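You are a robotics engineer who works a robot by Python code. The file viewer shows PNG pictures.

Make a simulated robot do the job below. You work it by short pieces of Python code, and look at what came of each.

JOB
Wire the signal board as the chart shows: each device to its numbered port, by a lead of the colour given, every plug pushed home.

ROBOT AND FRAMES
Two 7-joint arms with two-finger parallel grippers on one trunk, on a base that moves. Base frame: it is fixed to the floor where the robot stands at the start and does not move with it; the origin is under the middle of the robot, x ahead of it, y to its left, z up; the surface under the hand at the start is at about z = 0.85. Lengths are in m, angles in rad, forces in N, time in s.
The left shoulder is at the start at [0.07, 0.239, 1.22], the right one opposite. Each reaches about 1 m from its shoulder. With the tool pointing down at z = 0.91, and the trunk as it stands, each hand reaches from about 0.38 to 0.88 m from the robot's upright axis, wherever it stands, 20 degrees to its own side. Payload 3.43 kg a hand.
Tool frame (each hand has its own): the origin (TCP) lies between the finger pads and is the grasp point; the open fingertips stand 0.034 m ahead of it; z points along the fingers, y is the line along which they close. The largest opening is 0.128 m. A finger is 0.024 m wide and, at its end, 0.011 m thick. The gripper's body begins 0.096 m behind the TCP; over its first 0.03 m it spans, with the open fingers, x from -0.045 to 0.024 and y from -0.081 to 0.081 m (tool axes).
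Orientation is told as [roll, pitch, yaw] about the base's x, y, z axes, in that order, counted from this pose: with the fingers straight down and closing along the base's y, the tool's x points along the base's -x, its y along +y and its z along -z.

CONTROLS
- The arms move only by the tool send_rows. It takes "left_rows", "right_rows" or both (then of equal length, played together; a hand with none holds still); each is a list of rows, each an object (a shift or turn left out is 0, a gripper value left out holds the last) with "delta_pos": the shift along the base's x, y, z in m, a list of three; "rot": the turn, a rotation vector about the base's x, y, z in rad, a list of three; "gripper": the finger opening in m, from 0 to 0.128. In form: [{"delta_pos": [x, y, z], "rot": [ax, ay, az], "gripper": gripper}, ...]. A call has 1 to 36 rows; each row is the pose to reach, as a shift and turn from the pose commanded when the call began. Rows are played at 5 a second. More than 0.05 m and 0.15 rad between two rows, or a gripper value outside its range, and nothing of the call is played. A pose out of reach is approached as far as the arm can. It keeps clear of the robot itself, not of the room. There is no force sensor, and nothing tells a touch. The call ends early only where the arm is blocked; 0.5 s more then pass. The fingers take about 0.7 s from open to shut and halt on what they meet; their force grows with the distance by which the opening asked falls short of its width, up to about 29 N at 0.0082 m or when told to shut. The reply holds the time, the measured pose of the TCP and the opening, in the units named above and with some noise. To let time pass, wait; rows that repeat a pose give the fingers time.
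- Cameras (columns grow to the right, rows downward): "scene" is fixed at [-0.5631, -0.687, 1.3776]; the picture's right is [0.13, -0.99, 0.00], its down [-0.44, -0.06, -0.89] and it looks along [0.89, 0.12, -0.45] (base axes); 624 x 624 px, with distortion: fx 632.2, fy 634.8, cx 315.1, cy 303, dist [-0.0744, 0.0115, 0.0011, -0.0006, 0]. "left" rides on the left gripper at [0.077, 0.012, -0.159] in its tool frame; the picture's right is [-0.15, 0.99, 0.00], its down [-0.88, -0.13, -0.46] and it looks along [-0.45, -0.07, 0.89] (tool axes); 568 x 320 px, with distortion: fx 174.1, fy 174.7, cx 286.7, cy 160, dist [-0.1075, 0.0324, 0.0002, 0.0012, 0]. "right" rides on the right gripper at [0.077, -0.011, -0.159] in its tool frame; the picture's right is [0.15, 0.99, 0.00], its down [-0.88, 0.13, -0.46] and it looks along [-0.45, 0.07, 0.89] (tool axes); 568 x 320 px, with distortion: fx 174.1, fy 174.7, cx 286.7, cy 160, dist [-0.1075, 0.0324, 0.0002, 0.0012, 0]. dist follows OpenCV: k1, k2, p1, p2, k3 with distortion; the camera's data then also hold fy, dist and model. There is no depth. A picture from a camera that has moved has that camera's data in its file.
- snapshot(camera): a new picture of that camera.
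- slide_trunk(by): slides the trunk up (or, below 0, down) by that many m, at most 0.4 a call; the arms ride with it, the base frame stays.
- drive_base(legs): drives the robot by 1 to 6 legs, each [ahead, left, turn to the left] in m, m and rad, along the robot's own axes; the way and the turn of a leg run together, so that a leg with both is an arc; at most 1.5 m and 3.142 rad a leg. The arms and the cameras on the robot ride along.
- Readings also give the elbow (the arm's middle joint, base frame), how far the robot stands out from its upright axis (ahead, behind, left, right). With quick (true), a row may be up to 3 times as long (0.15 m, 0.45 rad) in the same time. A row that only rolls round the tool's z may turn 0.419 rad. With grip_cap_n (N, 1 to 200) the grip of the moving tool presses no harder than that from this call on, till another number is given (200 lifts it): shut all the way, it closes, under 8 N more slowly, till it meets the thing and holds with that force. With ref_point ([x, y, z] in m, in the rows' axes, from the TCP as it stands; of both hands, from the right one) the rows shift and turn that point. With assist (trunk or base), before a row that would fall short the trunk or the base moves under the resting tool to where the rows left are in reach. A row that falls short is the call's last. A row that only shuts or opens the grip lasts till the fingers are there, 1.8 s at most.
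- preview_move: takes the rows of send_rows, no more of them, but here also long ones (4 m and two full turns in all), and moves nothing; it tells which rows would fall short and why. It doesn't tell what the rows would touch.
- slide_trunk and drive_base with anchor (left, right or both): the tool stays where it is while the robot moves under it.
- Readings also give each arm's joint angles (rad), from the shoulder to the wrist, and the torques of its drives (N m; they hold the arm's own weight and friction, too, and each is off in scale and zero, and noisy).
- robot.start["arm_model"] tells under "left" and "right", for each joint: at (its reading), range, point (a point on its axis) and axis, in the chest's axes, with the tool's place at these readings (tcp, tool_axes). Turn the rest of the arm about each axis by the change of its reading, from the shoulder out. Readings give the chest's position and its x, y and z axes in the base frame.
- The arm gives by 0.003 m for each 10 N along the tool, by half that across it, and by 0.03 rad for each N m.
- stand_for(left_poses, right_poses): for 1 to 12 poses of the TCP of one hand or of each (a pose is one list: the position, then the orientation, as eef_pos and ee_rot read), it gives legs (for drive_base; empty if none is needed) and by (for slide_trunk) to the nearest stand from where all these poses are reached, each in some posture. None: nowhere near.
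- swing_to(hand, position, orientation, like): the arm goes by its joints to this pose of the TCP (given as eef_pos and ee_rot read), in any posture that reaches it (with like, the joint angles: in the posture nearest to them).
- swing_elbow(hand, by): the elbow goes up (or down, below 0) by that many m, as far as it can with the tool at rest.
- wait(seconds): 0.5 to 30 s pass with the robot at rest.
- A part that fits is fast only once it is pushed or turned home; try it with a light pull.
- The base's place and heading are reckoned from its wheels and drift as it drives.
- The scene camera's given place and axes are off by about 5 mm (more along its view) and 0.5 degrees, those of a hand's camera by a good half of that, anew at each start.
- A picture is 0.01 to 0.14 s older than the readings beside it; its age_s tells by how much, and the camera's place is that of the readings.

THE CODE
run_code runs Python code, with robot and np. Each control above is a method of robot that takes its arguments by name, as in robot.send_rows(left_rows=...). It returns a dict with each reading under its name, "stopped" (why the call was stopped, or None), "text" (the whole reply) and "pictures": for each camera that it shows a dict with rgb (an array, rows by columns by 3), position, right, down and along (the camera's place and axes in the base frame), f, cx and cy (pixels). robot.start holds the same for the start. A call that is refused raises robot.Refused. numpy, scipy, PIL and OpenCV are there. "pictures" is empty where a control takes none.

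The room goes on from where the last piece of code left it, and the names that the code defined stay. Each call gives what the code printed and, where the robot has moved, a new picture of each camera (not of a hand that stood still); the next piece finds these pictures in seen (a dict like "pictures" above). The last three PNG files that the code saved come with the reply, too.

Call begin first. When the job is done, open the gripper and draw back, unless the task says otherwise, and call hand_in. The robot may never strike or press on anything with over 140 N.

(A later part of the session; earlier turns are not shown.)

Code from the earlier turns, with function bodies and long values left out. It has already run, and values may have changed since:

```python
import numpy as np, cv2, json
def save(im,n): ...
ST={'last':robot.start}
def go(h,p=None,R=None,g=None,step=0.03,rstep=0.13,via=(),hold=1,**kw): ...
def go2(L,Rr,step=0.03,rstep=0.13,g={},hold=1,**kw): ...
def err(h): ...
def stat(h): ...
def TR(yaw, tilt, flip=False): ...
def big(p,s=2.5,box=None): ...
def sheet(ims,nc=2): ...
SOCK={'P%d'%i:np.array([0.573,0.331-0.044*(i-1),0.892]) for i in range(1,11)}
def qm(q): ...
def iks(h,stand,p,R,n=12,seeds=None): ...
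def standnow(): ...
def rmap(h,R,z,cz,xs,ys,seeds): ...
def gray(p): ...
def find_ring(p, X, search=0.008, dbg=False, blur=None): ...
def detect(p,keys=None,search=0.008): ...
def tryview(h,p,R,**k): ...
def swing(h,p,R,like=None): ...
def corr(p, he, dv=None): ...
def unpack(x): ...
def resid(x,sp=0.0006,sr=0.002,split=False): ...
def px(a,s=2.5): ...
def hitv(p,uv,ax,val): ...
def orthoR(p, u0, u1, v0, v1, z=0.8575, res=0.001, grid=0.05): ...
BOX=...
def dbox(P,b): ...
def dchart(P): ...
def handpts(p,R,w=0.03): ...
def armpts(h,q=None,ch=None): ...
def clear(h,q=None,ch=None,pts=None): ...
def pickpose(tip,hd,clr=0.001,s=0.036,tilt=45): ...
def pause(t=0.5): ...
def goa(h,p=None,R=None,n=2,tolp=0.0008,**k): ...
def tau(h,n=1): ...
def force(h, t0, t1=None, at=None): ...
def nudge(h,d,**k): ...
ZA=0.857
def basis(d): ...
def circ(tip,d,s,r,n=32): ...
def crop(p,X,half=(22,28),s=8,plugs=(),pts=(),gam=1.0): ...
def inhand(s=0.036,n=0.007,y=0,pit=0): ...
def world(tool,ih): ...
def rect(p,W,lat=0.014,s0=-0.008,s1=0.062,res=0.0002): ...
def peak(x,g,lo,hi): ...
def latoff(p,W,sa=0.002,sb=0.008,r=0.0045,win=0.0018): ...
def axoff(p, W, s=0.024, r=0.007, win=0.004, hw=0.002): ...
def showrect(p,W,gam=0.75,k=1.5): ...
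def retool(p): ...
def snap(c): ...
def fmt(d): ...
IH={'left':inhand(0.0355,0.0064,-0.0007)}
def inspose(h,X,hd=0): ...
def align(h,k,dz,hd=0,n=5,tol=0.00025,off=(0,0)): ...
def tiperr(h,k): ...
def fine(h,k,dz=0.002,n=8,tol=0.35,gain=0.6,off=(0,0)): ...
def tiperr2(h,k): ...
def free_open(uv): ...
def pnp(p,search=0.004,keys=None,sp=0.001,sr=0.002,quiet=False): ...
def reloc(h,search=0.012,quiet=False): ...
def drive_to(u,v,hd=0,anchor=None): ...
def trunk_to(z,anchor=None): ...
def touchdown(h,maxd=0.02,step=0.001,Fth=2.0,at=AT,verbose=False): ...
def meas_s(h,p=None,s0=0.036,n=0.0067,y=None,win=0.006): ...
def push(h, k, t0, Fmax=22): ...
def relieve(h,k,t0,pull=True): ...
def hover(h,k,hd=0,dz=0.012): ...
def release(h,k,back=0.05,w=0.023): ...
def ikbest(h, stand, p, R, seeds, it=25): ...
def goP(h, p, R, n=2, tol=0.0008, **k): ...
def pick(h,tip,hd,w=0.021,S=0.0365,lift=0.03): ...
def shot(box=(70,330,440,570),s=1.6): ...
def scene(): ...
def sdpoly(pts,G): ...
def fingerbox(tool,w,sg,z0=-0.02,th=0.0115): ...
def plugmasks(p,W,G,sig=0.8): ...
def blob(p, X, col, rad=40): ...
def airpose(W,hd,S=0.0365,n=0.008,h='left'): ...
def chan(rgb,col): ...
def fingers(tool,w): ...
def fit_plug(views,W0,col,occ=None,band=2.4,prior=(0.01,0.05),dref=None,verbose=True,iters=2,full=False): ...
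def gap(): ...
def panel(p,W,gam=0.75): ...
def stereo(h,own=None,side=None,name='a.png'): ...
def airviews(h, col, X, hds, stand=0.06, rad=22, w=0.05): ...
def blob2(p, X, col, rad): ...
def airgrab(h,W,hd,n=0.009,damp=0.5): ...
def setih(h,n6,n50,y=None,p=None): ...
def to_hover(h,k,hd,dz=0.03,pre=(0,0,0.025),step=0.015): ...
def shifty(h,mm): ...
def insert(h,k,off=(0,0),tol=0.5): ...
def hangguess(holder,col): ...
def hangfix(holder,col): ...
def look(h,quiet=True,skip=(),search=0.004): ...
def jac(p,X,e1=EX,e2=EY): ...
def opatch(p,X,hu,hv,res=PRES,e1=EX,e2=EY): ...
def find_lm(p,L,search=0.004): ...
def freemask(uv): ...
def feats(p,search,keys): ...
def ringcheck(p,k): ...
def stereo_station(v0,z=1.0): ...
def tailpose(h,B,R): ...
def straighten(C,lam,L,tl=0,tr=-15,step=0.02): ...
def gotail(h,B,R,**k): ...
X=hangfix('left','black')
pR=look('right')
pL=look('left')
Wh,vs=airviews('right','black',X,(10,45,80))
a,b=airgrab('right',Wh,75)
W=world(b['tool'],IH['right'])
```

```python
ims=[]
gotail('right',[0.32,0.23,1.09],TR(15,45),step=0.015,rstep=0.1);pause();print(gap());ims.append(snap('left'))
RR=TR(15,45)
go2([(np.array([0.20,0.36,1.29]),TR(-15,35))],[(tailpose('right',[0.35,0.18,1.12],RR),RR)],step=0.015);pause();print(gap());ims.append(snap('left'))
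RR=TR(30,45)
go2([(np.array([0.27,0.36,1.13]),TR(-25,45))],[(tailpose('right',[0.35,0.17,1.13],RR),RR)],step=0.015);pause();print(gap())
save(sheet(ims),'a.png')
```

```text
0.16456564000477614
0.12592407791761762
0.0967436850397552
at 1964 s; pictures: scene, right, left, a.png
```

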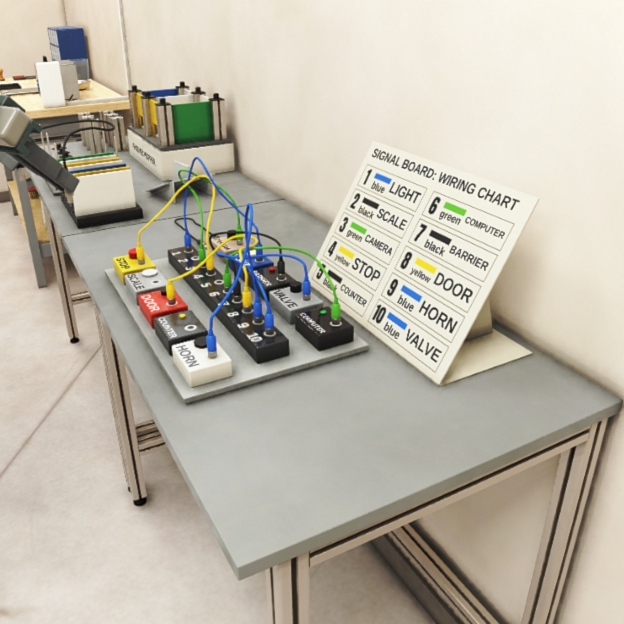

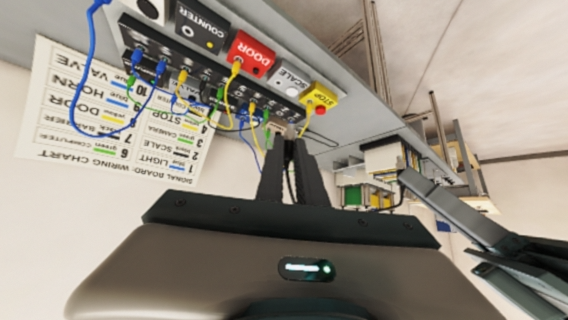

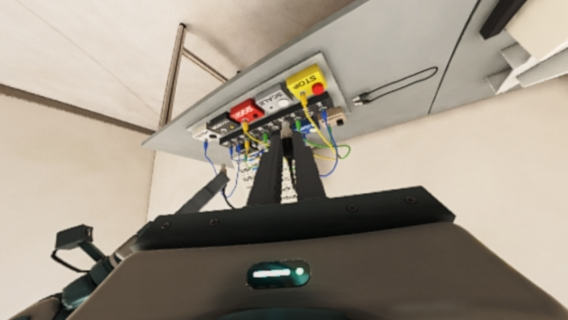

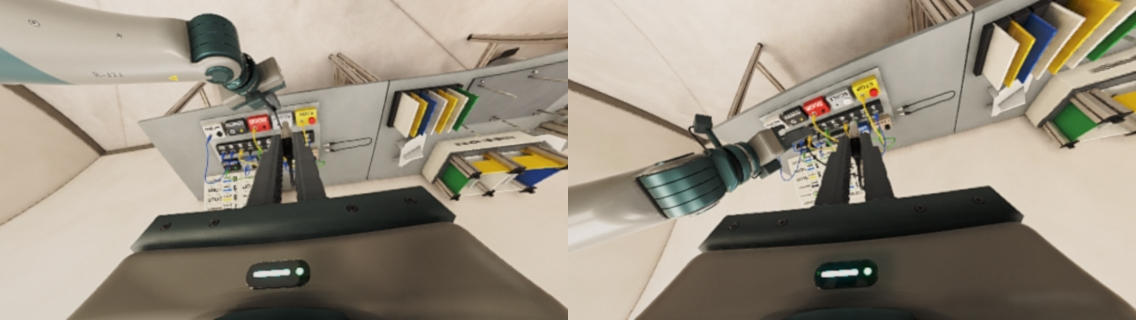

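```python
drive_to(-0.42,0.10)
drive_to(-0.35,0.10)
drive_to(-0.26,0.10,anchor='both')
trunk_to(1.27,anchor='both')
stat('left');stat('right')
reloc('left',0.02);reloc('left',0.005)
go2([(np.array([0.385,0.11,1.08]),TR(-30,45))],[(np.array([0.41,-0.04,1.08]),TR(45,45))],step=0.02);pause();print(gap(),clear('left'),clear('right'))
pl=look('left',False);pr=look('right',False)
save(np.hstack([stereo('left',pl,pr),stereo('right',pr,pl)]),'b.png');save(np.vstack([big(pl,2),big(pr,2)]),'a.png')
```

```text
stand [-0.4203  0.0985 -0.4988  1.295 ]  
stand [-0.3486  0.0962 -0.3269  1.2935]  
stand [-0.2603  0.1025 -0.3842  1.2957]  
left p [0.3398 0.1276 1.1311] z [ 0.64   -0.3066 -0.7045] x [-0.6375  0.2999 -0.7096] w 0.0125 err [0. 0. 0.] [0. 0. 0.] q [1.826, 0.545, -1.785, 2.241, -2.255, 1.185, -1.67] elb [0.1858 0.5342 1.3604]
right p [ 0.3986 -0.0739  1.1277] z [ 0.6122  0.3476 -0.7102] x [-0.6166 -0.3525 -0.704 ] w 0.0128 err [0. 0. 0.] [0. 0. 0.] q [1.99, 0.85, -2.046, 2.103, 1.061, -0.752, 1.011] elb [ 0.0901 -0.4425  1.3795]
pnp left 12 med 0.31 dv [-1.5 -1.  -0.3  1.6 -0.9  0.9]
pnp left 12 med 0.29 dv [-1.6 -1.1 -0.   0.   0.   0.9]
0.056671376248370174 {} {}
pnp left 17 med 0.28 dv [-1.  -0.4  1.4 -0.8  1.   0.2]
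pnp right 16 med 0.38 dv [ 0.9  1.3 -0.2 -1.  -0.3  0.3]
  left in left pin (c -0.08 w 9.2 g (49, 66)) boot (c -0.81 w 7.3 g (91, 38)) ax (np.float64(0.41), 44) a(tool y,n) [ 1.   -0.06]
  left in right pin (c 0.43 w 8.8 g (28, 11)) boot (c 0.40 w 8.2 g (34, 28)) ax (np.float64(1.46), 53) a(tool y,n) [-0.14  0.99]
  right in right pin (c -0.31 w 9.1 g (30, 42)) boot (c -0.12 w 7.2 g (29, 88)) ax (np.float64(-0.45), 60) a(tool y,n) [1.   0.08]
  right in left pin (c -1.78 w 9.2 g (34, 17)) boot (c -1.68 w 6.2 g (28, 82)) ax (np.float64(-0.46), 36) a(tool y,n) [-0.11 -0.99]
at 1976 s; pictures: scene, right, left, b.png, a.png
```

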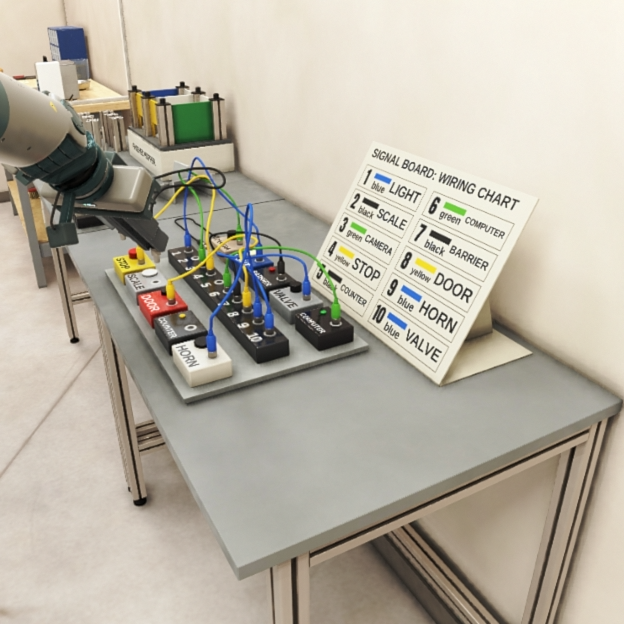

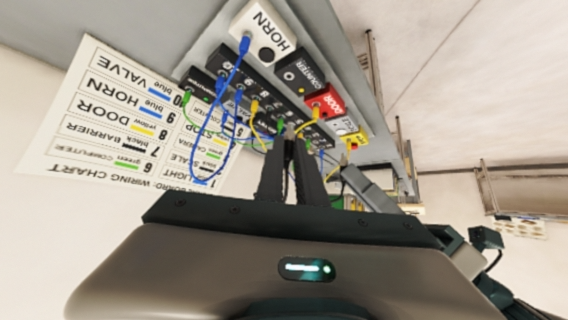

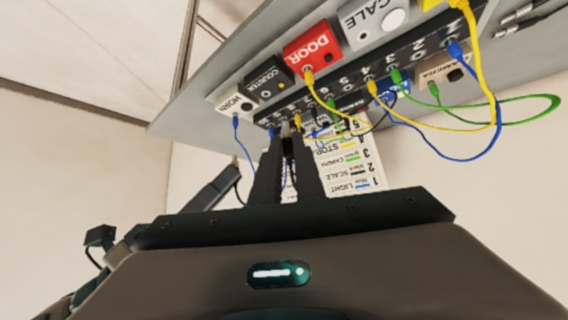

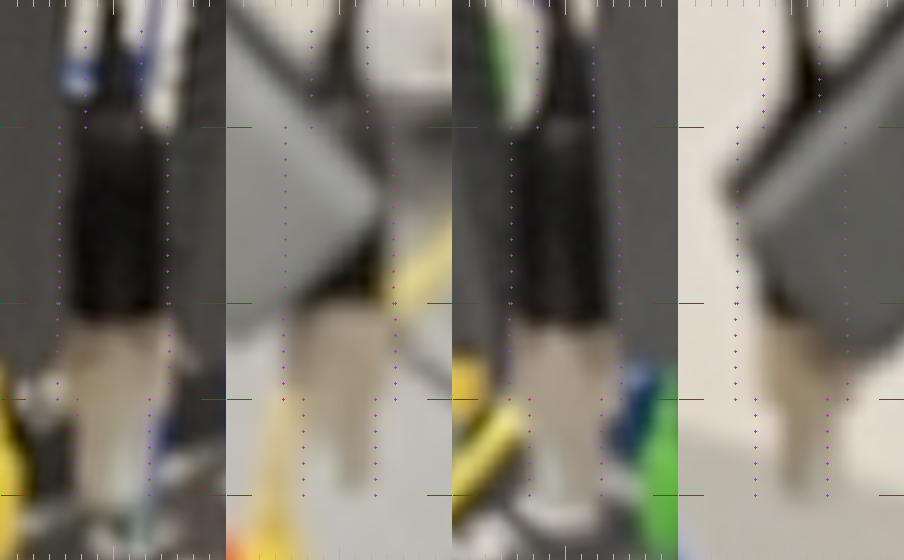

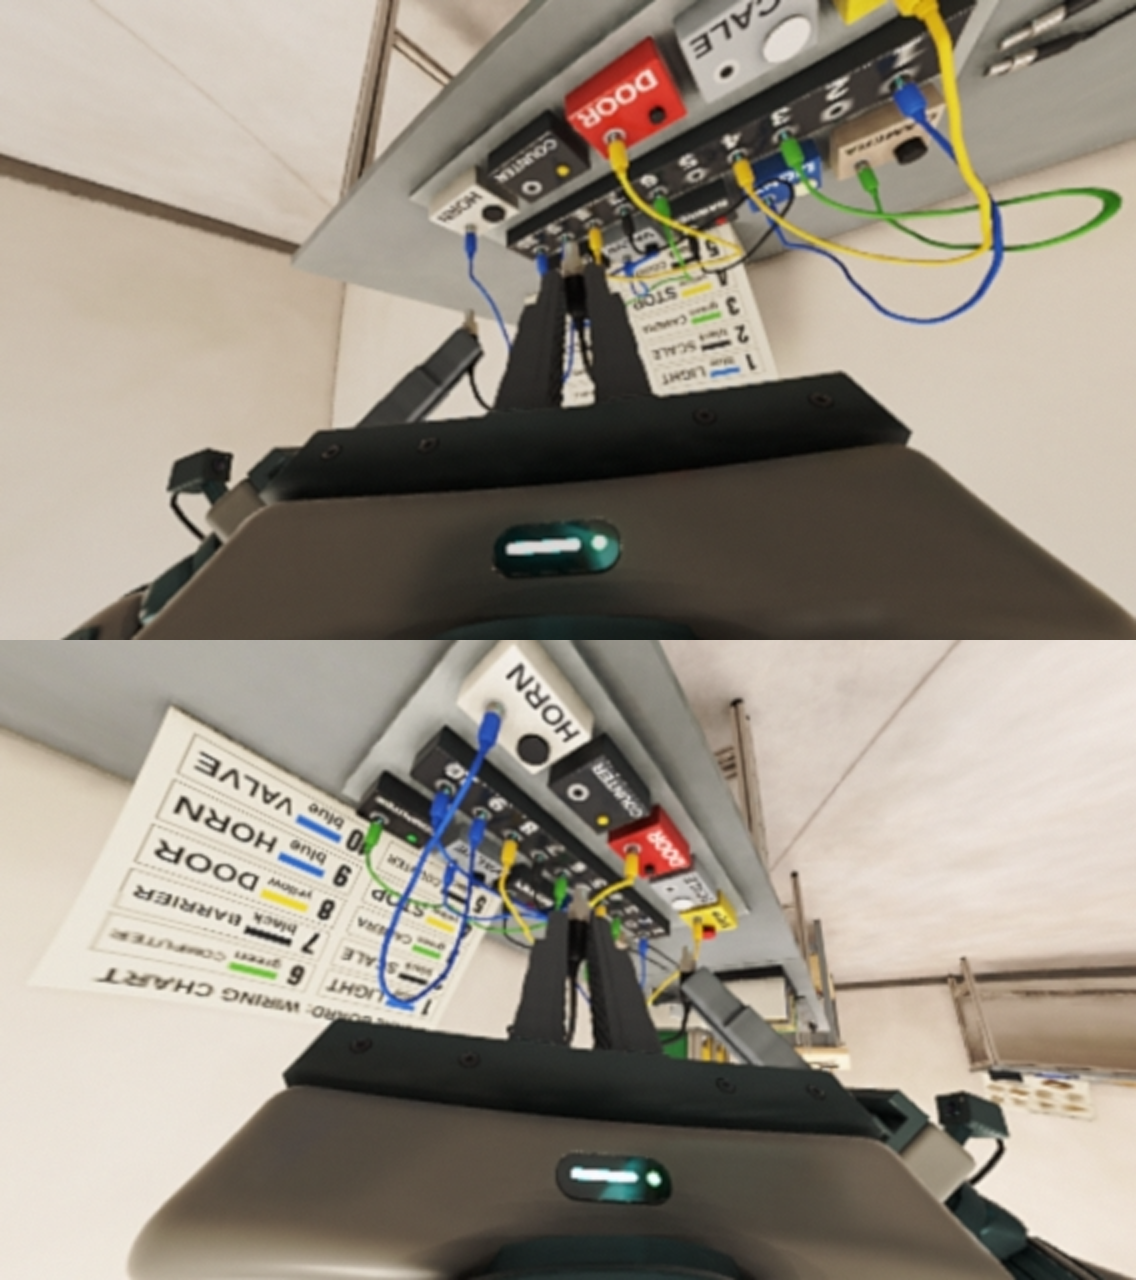

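```python
setih('left',7.4,7.4,-0.4,pl);setih('right',10.95,10.7,-0.3,pr)
save(np.hstack([stereo('left',pl,pr),stereo('right',pr,pl)]),'b.png')
go2([(np.array([0.45,0.185,1.04]),TR(-15,45))],[(np.array([0.39,-0.04,1.08]),TR(30,45))],step=0.015);pause()
print(gap(),clear('left'),clear('right'))
p,W,lo=to_hover('left','P5',-15,dz=0.025,pre=(-0.035,0.01,0.02))
print(ringcheck(p,'P5'))
save(np.hstack([crop(p,SOCK['P5']+[0,0,0.012],(40,40),6,[W],[SOCK['P5']]),panel(p,W)[:480]]),'a.png')
```

```text
left s 0.0375 n 0.0074 pit 0.000 g 45
right s 0.0367 n 0.0108 pit 0.006 g 61
  left in left pin (c 0.00 w 9.2 g (51, 66)) boot (c -0.69 w 7.3 g (89, 45)) ax (np.float64(-0.03), 45) a(tool y,n) [ 1.   -0.06]
  left in right pin (c -0.04 w 9.0 g (29, 11)) boot (c -0.02 w 8.0 g (41, 24)) ax (np.float64(0.85), 52) a(tool y,n) [-0.15  0.99]
  right in right pin (c -0.95 w 10.2 g (24, 47)) boot (c -0.13 w 7.2 g (29, 87)) ax (np.float64(-0.01), 61) a(tool y,n) [1.   0.08]
  right in left pin (c -0.57 w 7.8 g (37, 45)) boot (c -0.00 w 6.1 g (26, 83)) ax (np.float64(-1.21), 24) a(tool y,n) [-0.12 -0.99]
0.11370453727786106 {} {}
gap 0.146 {'board': 0.094}
  hover P5 n 17 [-0.3 -0.5 12.1] d [-0.002  -0.0024 -1.    ] (c -0.01 w 9.2 g (24, 18)) (np.float64(0.04), 31)
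  ring P5 px [-0.04 -0.04] mm [-0.12 -0.01] sc 0.97 rms 7.5 con 121
[-0.119  -0.0069]
at 1983 s; pictures: scene, right, left, b.png, a.png
```

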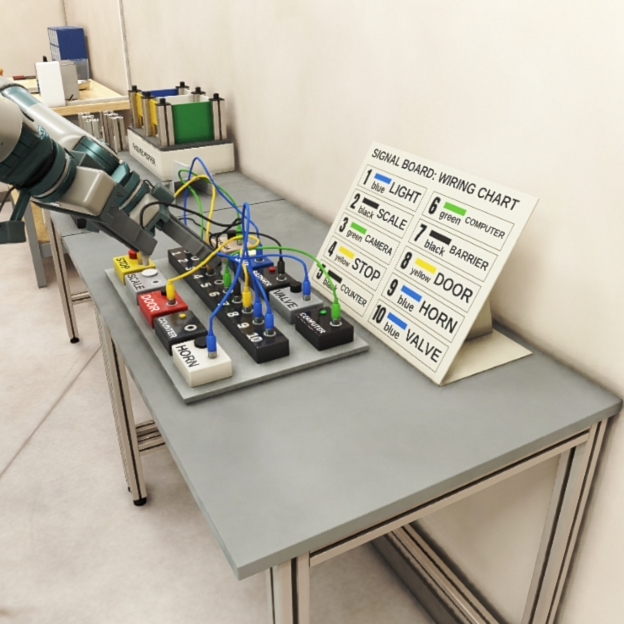

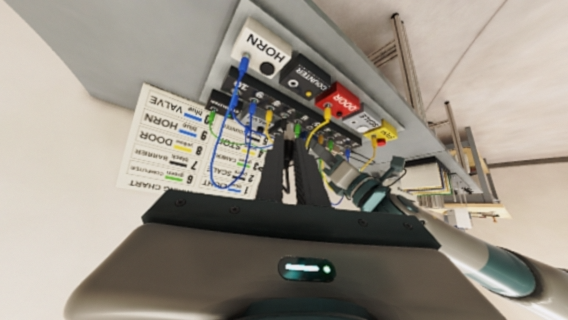

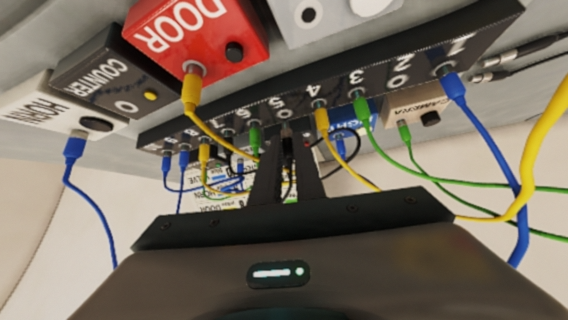

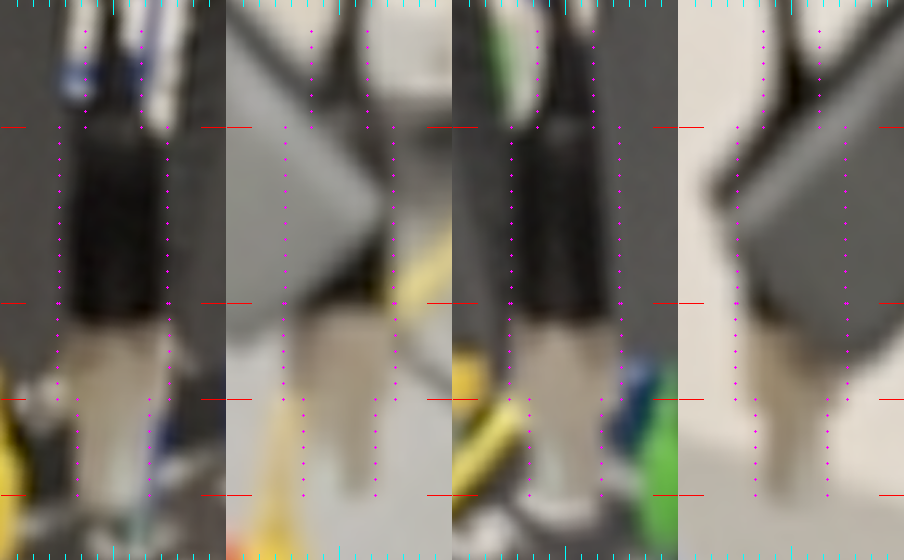

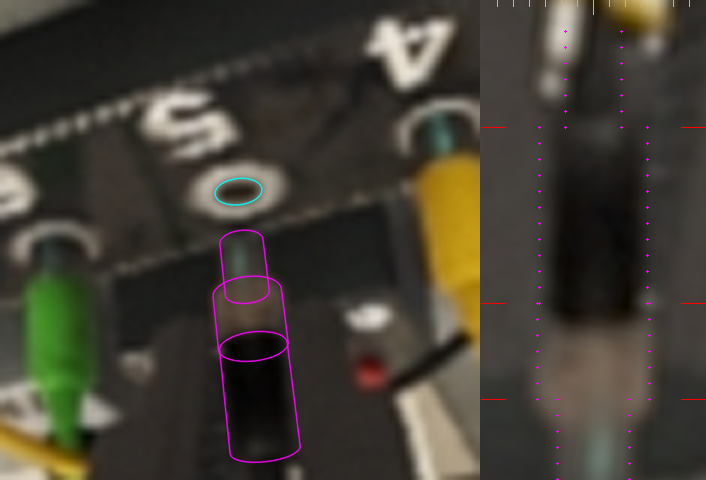

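```python
res=insert('left','P5')
if res=='home':
    p,Wp=release('left','P5',back=0.06,w=0.021)
    save(crop(p,SOCK['P5']+[0,0,0.012],(50,40),6,[Wp],gam=0.7),'a.png')
```

```text
fine [-0.3  -0.47 10.13]
  fine [-0.11 -0.09  0.4 ]
  push P5 home -0.7,0.1,0.2 F-1 | -0.3,0.0,-1.1 F-0 | 0.1,-0.0,-2.0 F1 | 0.0,-0.0,-2.9 F1 | 0.1,0.0,-4.4 F2 | 0.1,-0.0,-6.3 F3 | 0.1,-0.1,-7.7 F8 | 0.1,-0.1,-11.1 F6 | 0.1,-0.1,-12.4 F9 | 0.1,-0.1,-12.4 F14 | 0.2,-0.1,-12.5 F19 slip 0.07 0.13
  pull [-3.   1.6  5. ] [ -0.02  -0.12 -12.41] 0.15
insert P5 home
seated P5 (np.float64(0.18), 33) 19
at 2008 s; pictures: scene, left, a.png
```

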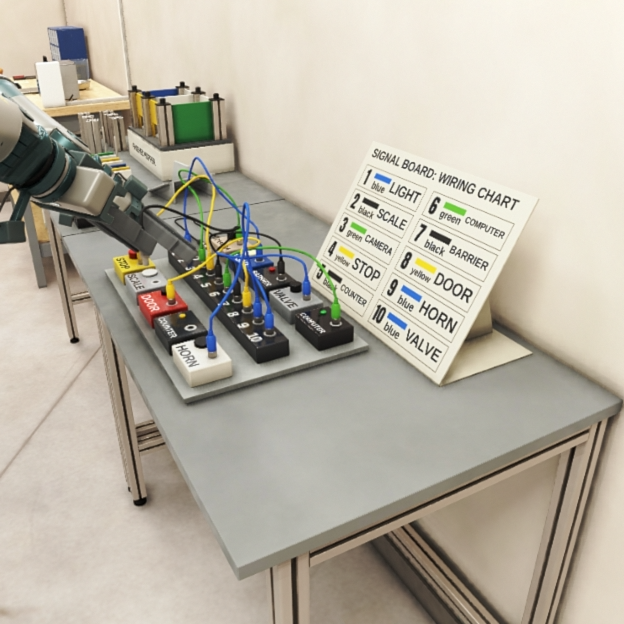

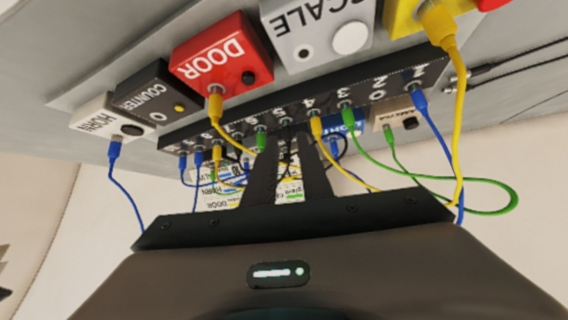

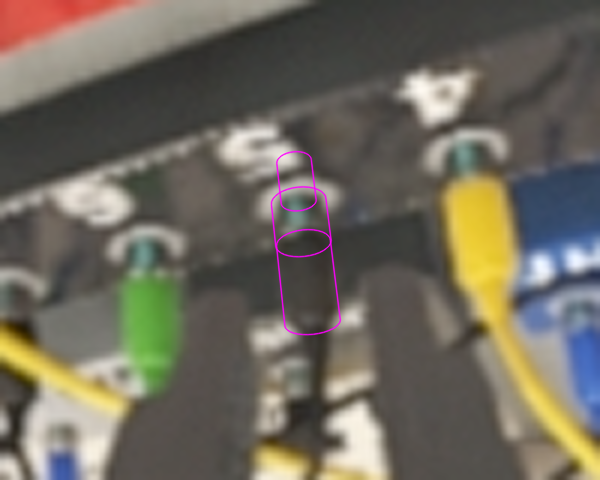

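```python
go('left',[0.31,0.34,1.13],TR(-20,35),via=[(np.array([0.39,0.21,1.08]),TR(-15,45))],step=0.025);pause();print(gap(),clear('left'))
p,W,lo=to_hover('right','COUNTER',12,dz=0.03,pre=(-0.02,0,0.03))
print(ringcheck(p,'COUNTER'))
save(np.hstack([crop(p,SOCK['COUNTER']+[0,0,0.012],(40,40),6,[W],[SOCK['COUNTER']]),panel(p,W)[:480]]),'a.png')
```

```text
0.2594427735708449 {}
gap 0.252 {}
  hover COUNTER n 9 [-0.2  0.6 12.3] d [ 0.0016 -0.0014 -1.    ] (c -0.38 w 9.1 g (35, 18)) (np.float64(-0.01), 38)
  ring COUNTER px [-0.05 -0.03] mm [-0.05 -0.08] sc 0.96 rms 7.7 con 167
[-0.0459 -0.0824]
at 2017 s; pictures: scene, right, left, a.png
```

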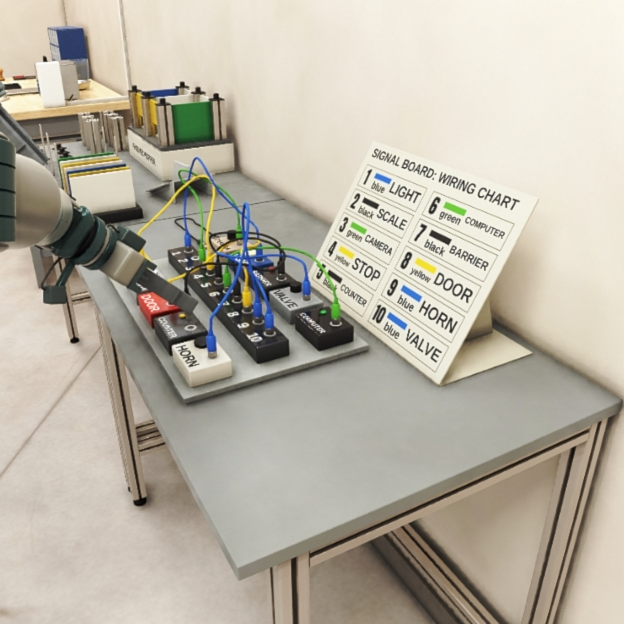

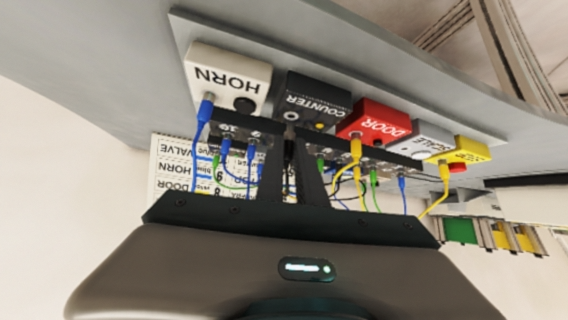

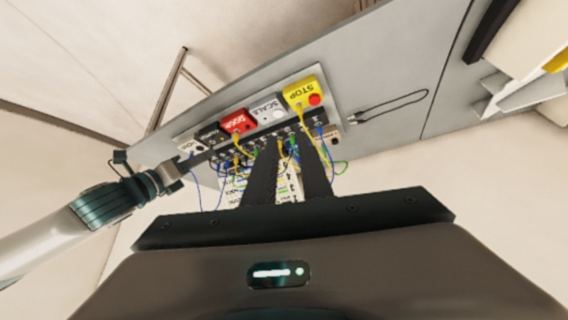

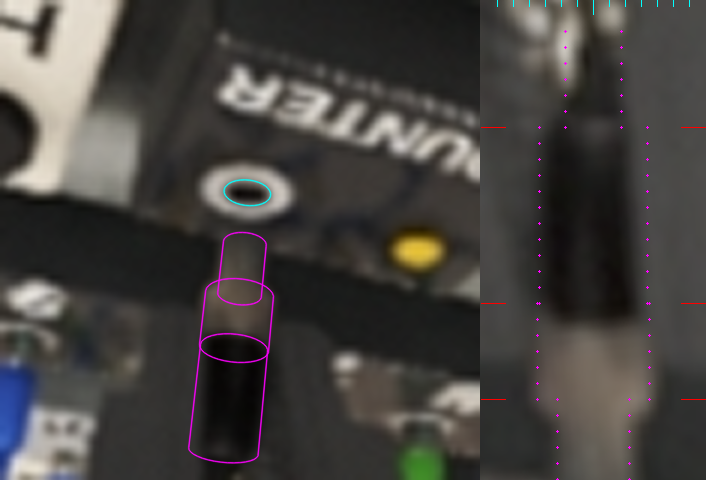

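```python
res=insert('right','COUNTER')
if res=='home':
    p,Wp=release('right','COUNTER',back=0.06,w=0.021)
    save(crop(p,SOCK['COUNTER']+[0,0,0.012],(50,40),6,[Wp],gam=0.7),'a.png')
```

```text
fine [-0.22  0.56 10.29]
  fine [-0.37  0.06 -0.6 ]
  push COUNTER home 0.3,-0.2,-0.7 F1 | 0.1,0.1,-1.9 F-0 | 0.9,0.5,-2.9 F1 | 1.0,0.5,-4.6 F4 | 1.0,0.5,-6.6 F4 | 1.0,0.5,-8.0 F8 | 1.0,0.5,-11.4 F11 | 1.1,0.5,-13.0 F12 | 1.1,0.5,-13.1 F17 slip -0.18 -0.06
  pull [-4.1 -3.   4. ] [  0.89   0.45 -13.03] 0.07
insert COUNTER home
seated COUNTER (np.float64(0.57), 38) 8
at 2039 s; pictures: scene, right, a.png
```

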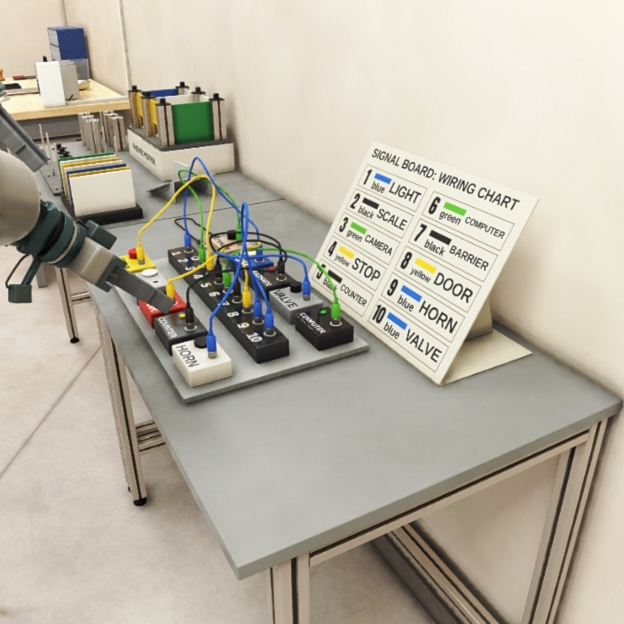

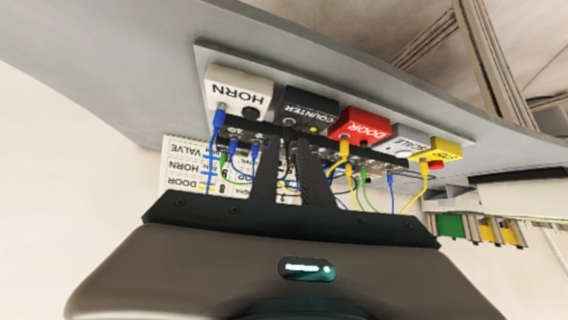

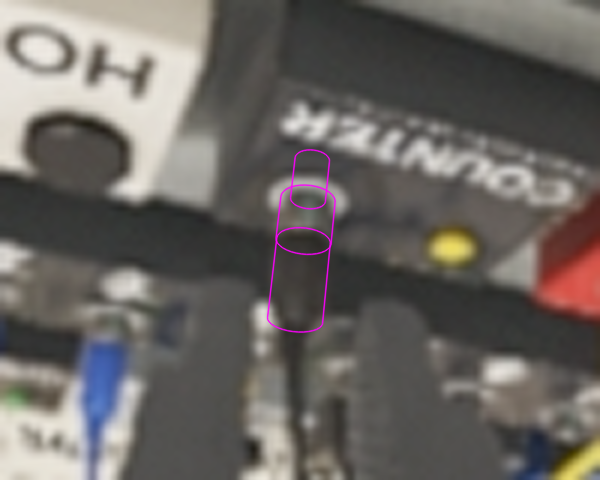

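```python
go2([(np.array([0.28,0.33,1.16]),TR(-10,25)),(np.array([0.25,0.33,1.20]),TR(0,10))],[(np.array([0.34,-0.03,1.07]),TR(20,30)),(np.array([0.25,-0.16,1.20]),TR(30,0))],step=0.025);pause()
print(gap(),clear('left'),clear('right'))
trunk_to(1.30)
drive_to(-0.26,0.19); drive_to(-0.08,0.19)
stat('left');stat('right')
print(gap(),clear('left'),clear('right'))
go('left',[0.58,0.52,1.14],TR(-90,30,True),g=0.022,via=[(np.array([0.50,0.48,1.21]),TR(70,0))]);pause();print(clear('left'))
reloc('left',0.014);reloc('left',0.005)
go('left',[0.64,0.53,0.945],TR(-90,45,True),step=0.02);pause()
stat('left');print(gap(),clear('left'))
p=look('left',False)
save(orthoR(p,0.59,0.73,0.38,0.52,res=0.0002,grid=0.01),'a.png')
```

```text
0.30866183677342296 {} {}
stand [-0.2616  0.1921 -0.4589  1.3001]  
stand [-0.0843  0.1907 -0.5734  1.3014]  
left p [0.4285 0.418  1.235 ] z [ 0.1751  0.0008 -0.9846] x [-0.9846  0.001  -0.1751] w 0.0216 err [0. 0. 0.] [0. 0. 0.] q [2.168, 0.855, -1.815, 2.155, -1.302, 1.491, -1.88] elb [0.2509 0.7308 1.4643]
right p [ 0.4284 -0.0727  1.2374] z [-0.0032  0.0016 -1.    ] x [-0.8653 -0.5012  0.002 ] w 0.0207 err [0. 0. 0.] [0. 0. 0.] q [2.183, 0.859, -1.888, 2.011, 1.99, -1.552, 0.55] elb [ 0.2379 -0.3561  1.4686]
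0.30792151193437295 {} {}
{}
pnp left 14 med 0.84 dv [-1.6 -2.2  6.5 -2.4  4.7  0.6]
pnp left 13 med 0.68 dv [-1.5 -1.3 -0.5  0.3 -0.1  0.4]
left p [0.6413 0.5286 0.9461] z [-0.0037 -0.7068 -0.7074] x [-0.0027 -0.7074  0.7068] w 0.0216 err [ 1.3 -1.4  1.1] [ 0.     0.001 -0.004] q [1.346, 0.745, -1.724, 0.846, -0.663, 1.26, -1.751] elb [0.3188 0.6967 1.227 ]
0.5337589118930484 {'rack': 0.064}
pnp left 10 med 0.37 dv [-1.4  0.1 -3.1  2.1 -1.9 -0.2]
at 2059 s; pictures: scene, right, left, a.png
```

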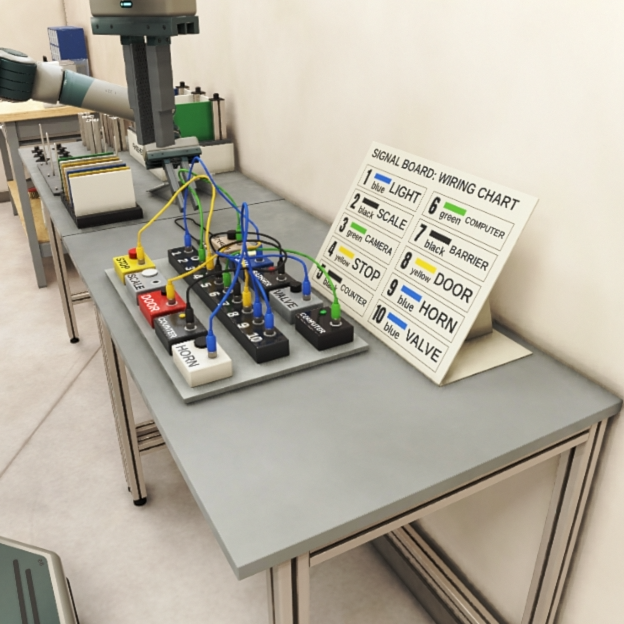

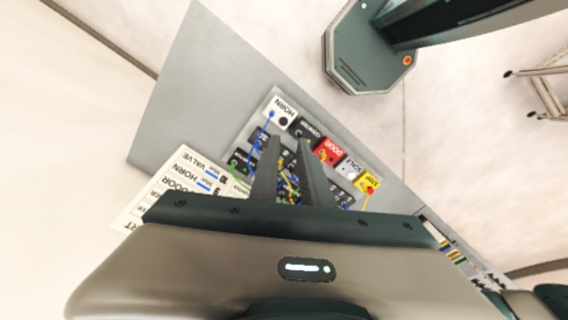

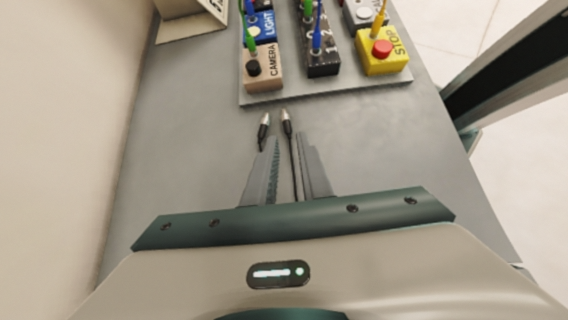

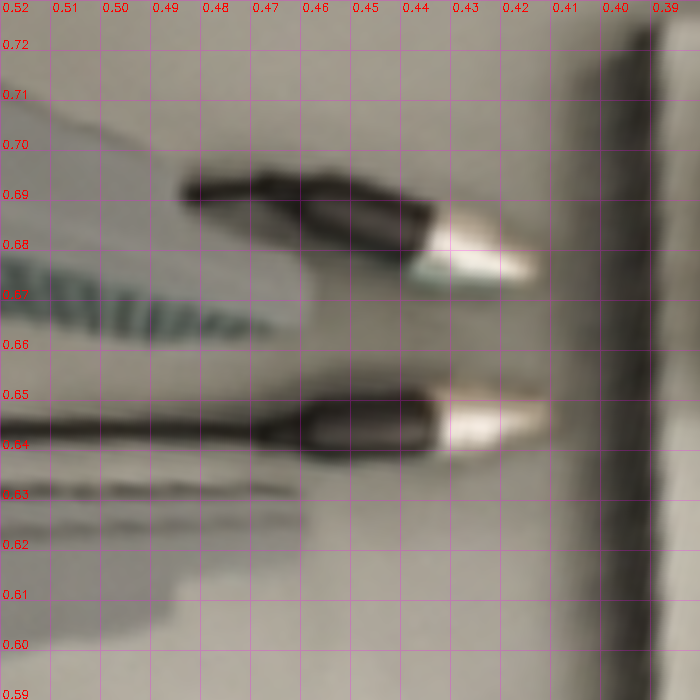

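```python
print(BOX)
tip=(0.6468,0.4125);hd=-86.3
p_,R_=pickpose(tip,hd,clr=0.03,s=0.0365);goP('left',p_,R_,g=0.022,step=0.015)
p=look('left',False);print(clear('left'))
P,r=armpts('left');print('lowered',{k:round(float(np.min(dbox(P-[0,0,0.03],b)-r)),3) for k,b in BOX.items()},'vmax',np.max(P[:,1]+r))
W=(np.array([tip[0],tip[1],ZA]),np.array([np.cos(np.radians(hd)),np.sin(np.radians(hd)),0]))
print(fmt(latoff(p,W)),axoff(p,W))
save(np.hstack([crop(p,W[0]-0.03*W[1],(40,40),6,[W]),panel(p,W)[:480]]),'a.png')
```

```text
{'table': ([0.365, -0.43, 0.8], [0.97, 1.9, 0.8505]), 'board': ([0.41, -0.12, 0.85], [0.73, 0.39, 0.91]), 'rack': ([0.4, 0.71, 0.85], [0.575, 1.0, 0.975]), 'jig': ([0.6, 0.76, 0.85], [0.82, 0.92, 0.95]), 'dev': ([0.7, 0.95, 0.85], [0.97, 1.4, 1.15]), 'wall': ([0.975, -2, 0], [1.1, 2, 3])}
pnp left 10 med 0.64 dv [-0.7  0.9 -1.6  1.4 -2.6 -0.7]
{'table': 0.099, 'rack': 0.081}
lowered {'table': 0.069, 'board': 0.134, 'rack': 0.056, 'jig': 0.102, 'dev': 0.264, 'wall': 0.253} vmax 0.776204918819098
(c -2.69 w 0.2 g (18, 49)) (np.float64(-0.93), 110)
at 2062 s; pictures: scene, left, a.png
```

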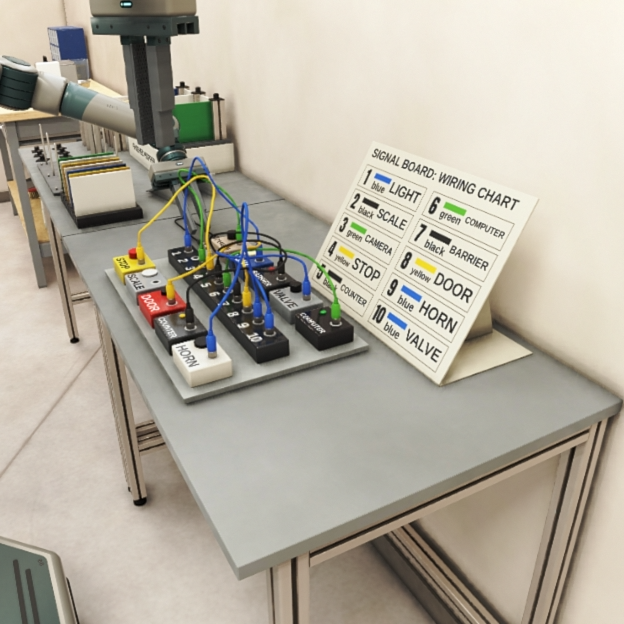

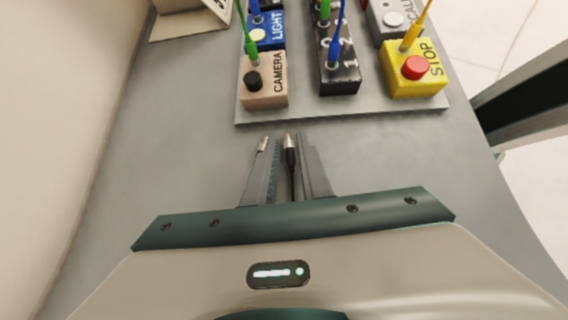

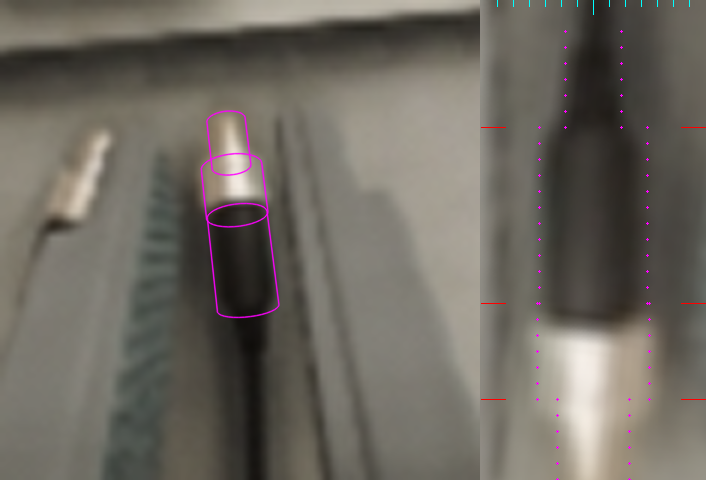

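```python
b,c=pick('left',tip,hd,w=0.021)
W=world(c['tool'],IH['left'])
save(np.hstack([crop(c,W[0]-0.03*W[1],(40,40),6,[W]),panel(c,W)[:480]]),'b.png')
ims=[]
go('left',[0.635,0.50,1.05],TR(-88,40,True),step=0.02);shot((60,60,300,300),2)
go('left',[0.60,0.49,1.20],TR(-88,25,True),step=0.02);shot((60,60,300,300),2)
go('left',[0.56,0.49,1.38],TR(-90,0,True),step=0.015);shot((60,60,300,300),2)
save(sheet(ims,3),'a.png');stat('left')
```

```text
before: z 0.8541 s 0.0379 g 85 [-0.   0.2  0.3]
  adjusted s 0.0371 g 100
  touch z 0.8503 [ 0.2 -0.1 -3.6]
  picked width 0.0123 0.0123 s [ 0.0367 94.    ] [ 0.0367 97.    ]
left p [0.5615 0.49   1.381 ] z [-0.003  0.    -1.   ] x [-0.0008 -1.     -0.    ] w 0.0123 err [ 1.5 -0.   1. ] [ 0.     0.003 -0.001] q [2.278, 0.627, -1.951, 1.302, -1.049, 1.782, -0.948] elb [0.2748 0.6532 1.5332]
at 2089 s; pictures: scene, left, b.png, a.png
```

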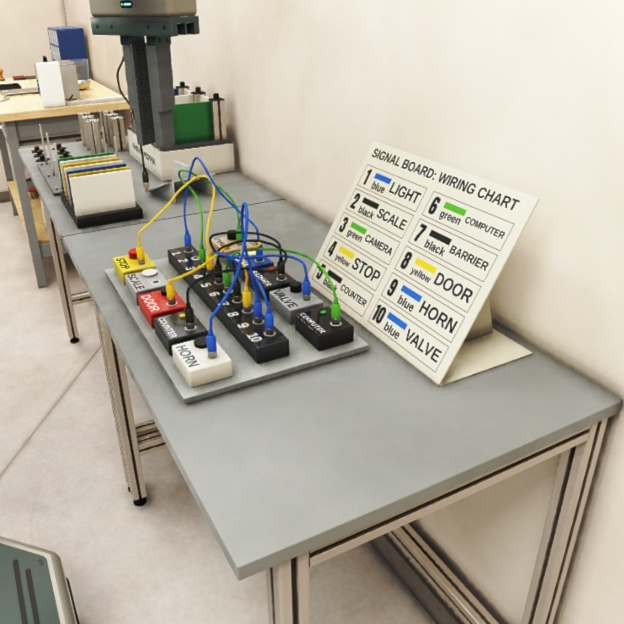

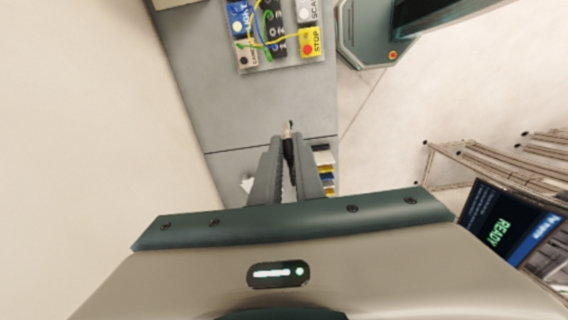

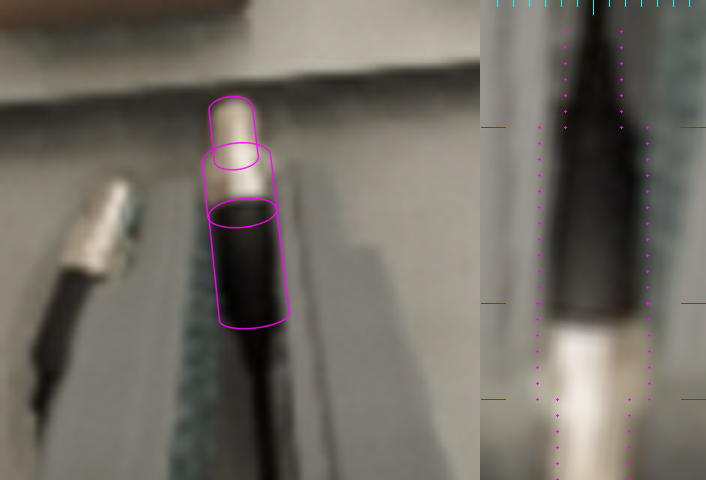

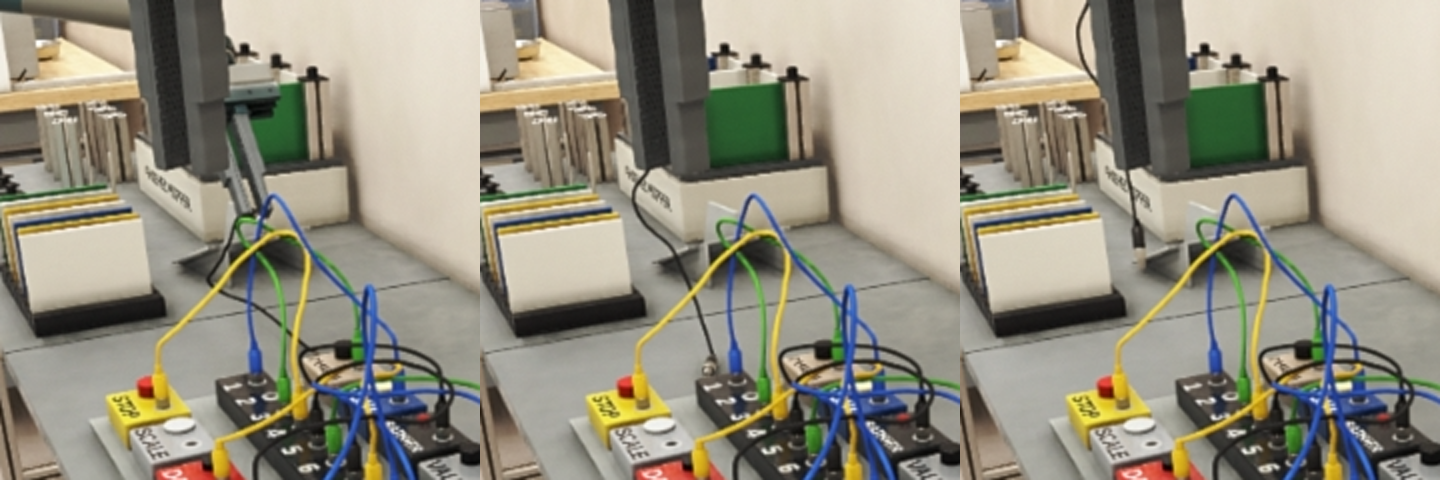

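```python
go('right',[0.42,-0.14,1.235],TR(30,0))
drive_to(-0.28,0.19)
drive_to(-0.28,0.33,anchor='left')
go('left',[0.22,0.27,1.40],TR(0,15),via=[(np.array([0.30,0.42,1.40]),TR(45,0))],step=0.015,rstep=0.1);pause()
drive_to(-0.42,0.33,anchor='left')
go('right',[0.2,0.05,1.15],TR(45,30),g=0.05);pause(4)
stat('left');stat('right');print(gap())
ST['nopnp']=True
X=hangfix('left','black');print(X)
pR=look('right');pL=look('left')
save(np.hstack([crop(pR,X,(40,40),6,pts=[X]),crop(pL,X,(40,40),6,pts=[X])]),'a.png')
```

```text
stand [-0.2749  0.189   0.1732  1.3048]  
stand [-0.2843  0.3295  0.2305  1.3045]  
stand [-0.4175  0.3302  0.2878  1.3046]  
left p [0.2206 0.2731 1.3998] z [ 0.2619  0.0008 -0.9651] x [-0.9651 -0.0029 -0.2619] w 0.0123 err [-0.1  0.1 -1.2] [0. 0. 0.] q [2.164, 0.068, -1.604, 1.225, -1.26, 1.667, -1.977] elb [0.0092 0.5665 1.5463]
right p [0.199  0.0499 1.15  ] z [ 0.3546  0.353  -0.8658] x [-0.6149 -0.6095 -0.5003] w 0.0498 err [-1.  -0.1  0. ] [ 0.001  0.    -0.004] q [1.895, 1.087, -1.852, 1.998, 1.642, -0.993, 0.126] elb [-0.1264 -0.2713  1.3711]
0.20062544492861434
[0.2966 0.2666 1.0238]
at 2119 s; pictures: scene, right, left, a.png
```

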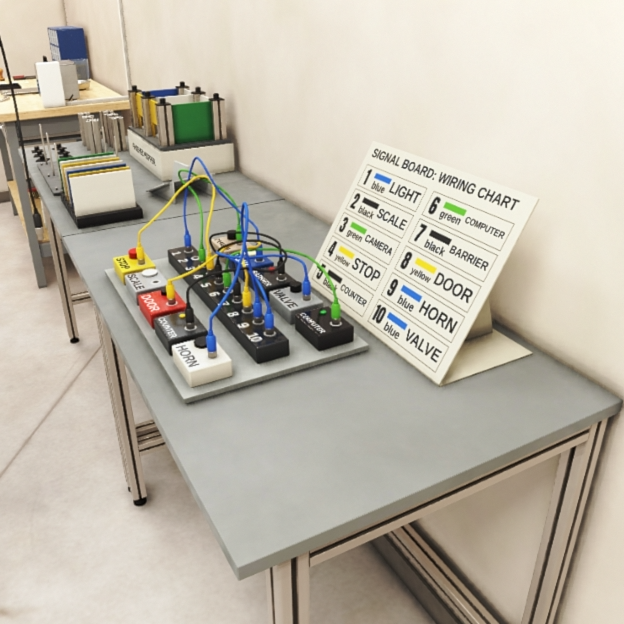

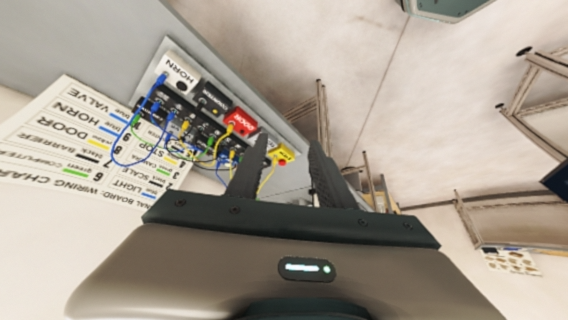

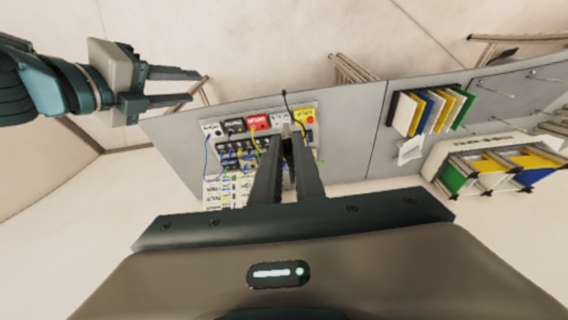

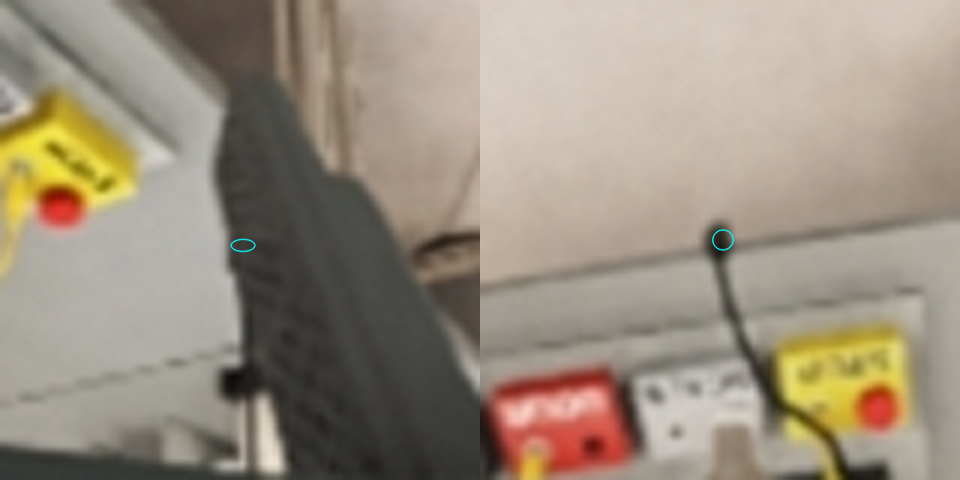

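```python
Wh,vs=airviews('right','black',X,(10,45,80));print(Wh,gap(),clear('right'))
save(np.hstack([crop(v,Wh[0]-0.03*Wh[1],(25,32),7,[Wh]) for v in vs]),'a.png')
```

```text
tri [0.2955 0.2649 1.0271] [[-0.0, -0.5], [-0.1, 0.6]] 0
  tri [0.297  0.2655 1.0261] [[0.2, -0.7], [-0.5, 0.3], [0.1, 0.5]] 0
  fit tip [0.2967 0.2657 0.9905] d [-0.0127 -0.0148 -0.9998] rms 11.2
(array([0.2967, 0.2657, 0.9905]), array([-0.0127, -0.0148, -0.9998])) 0.2528760941852987 {}
at 2130 s; pictures: scene, right, a.png
```

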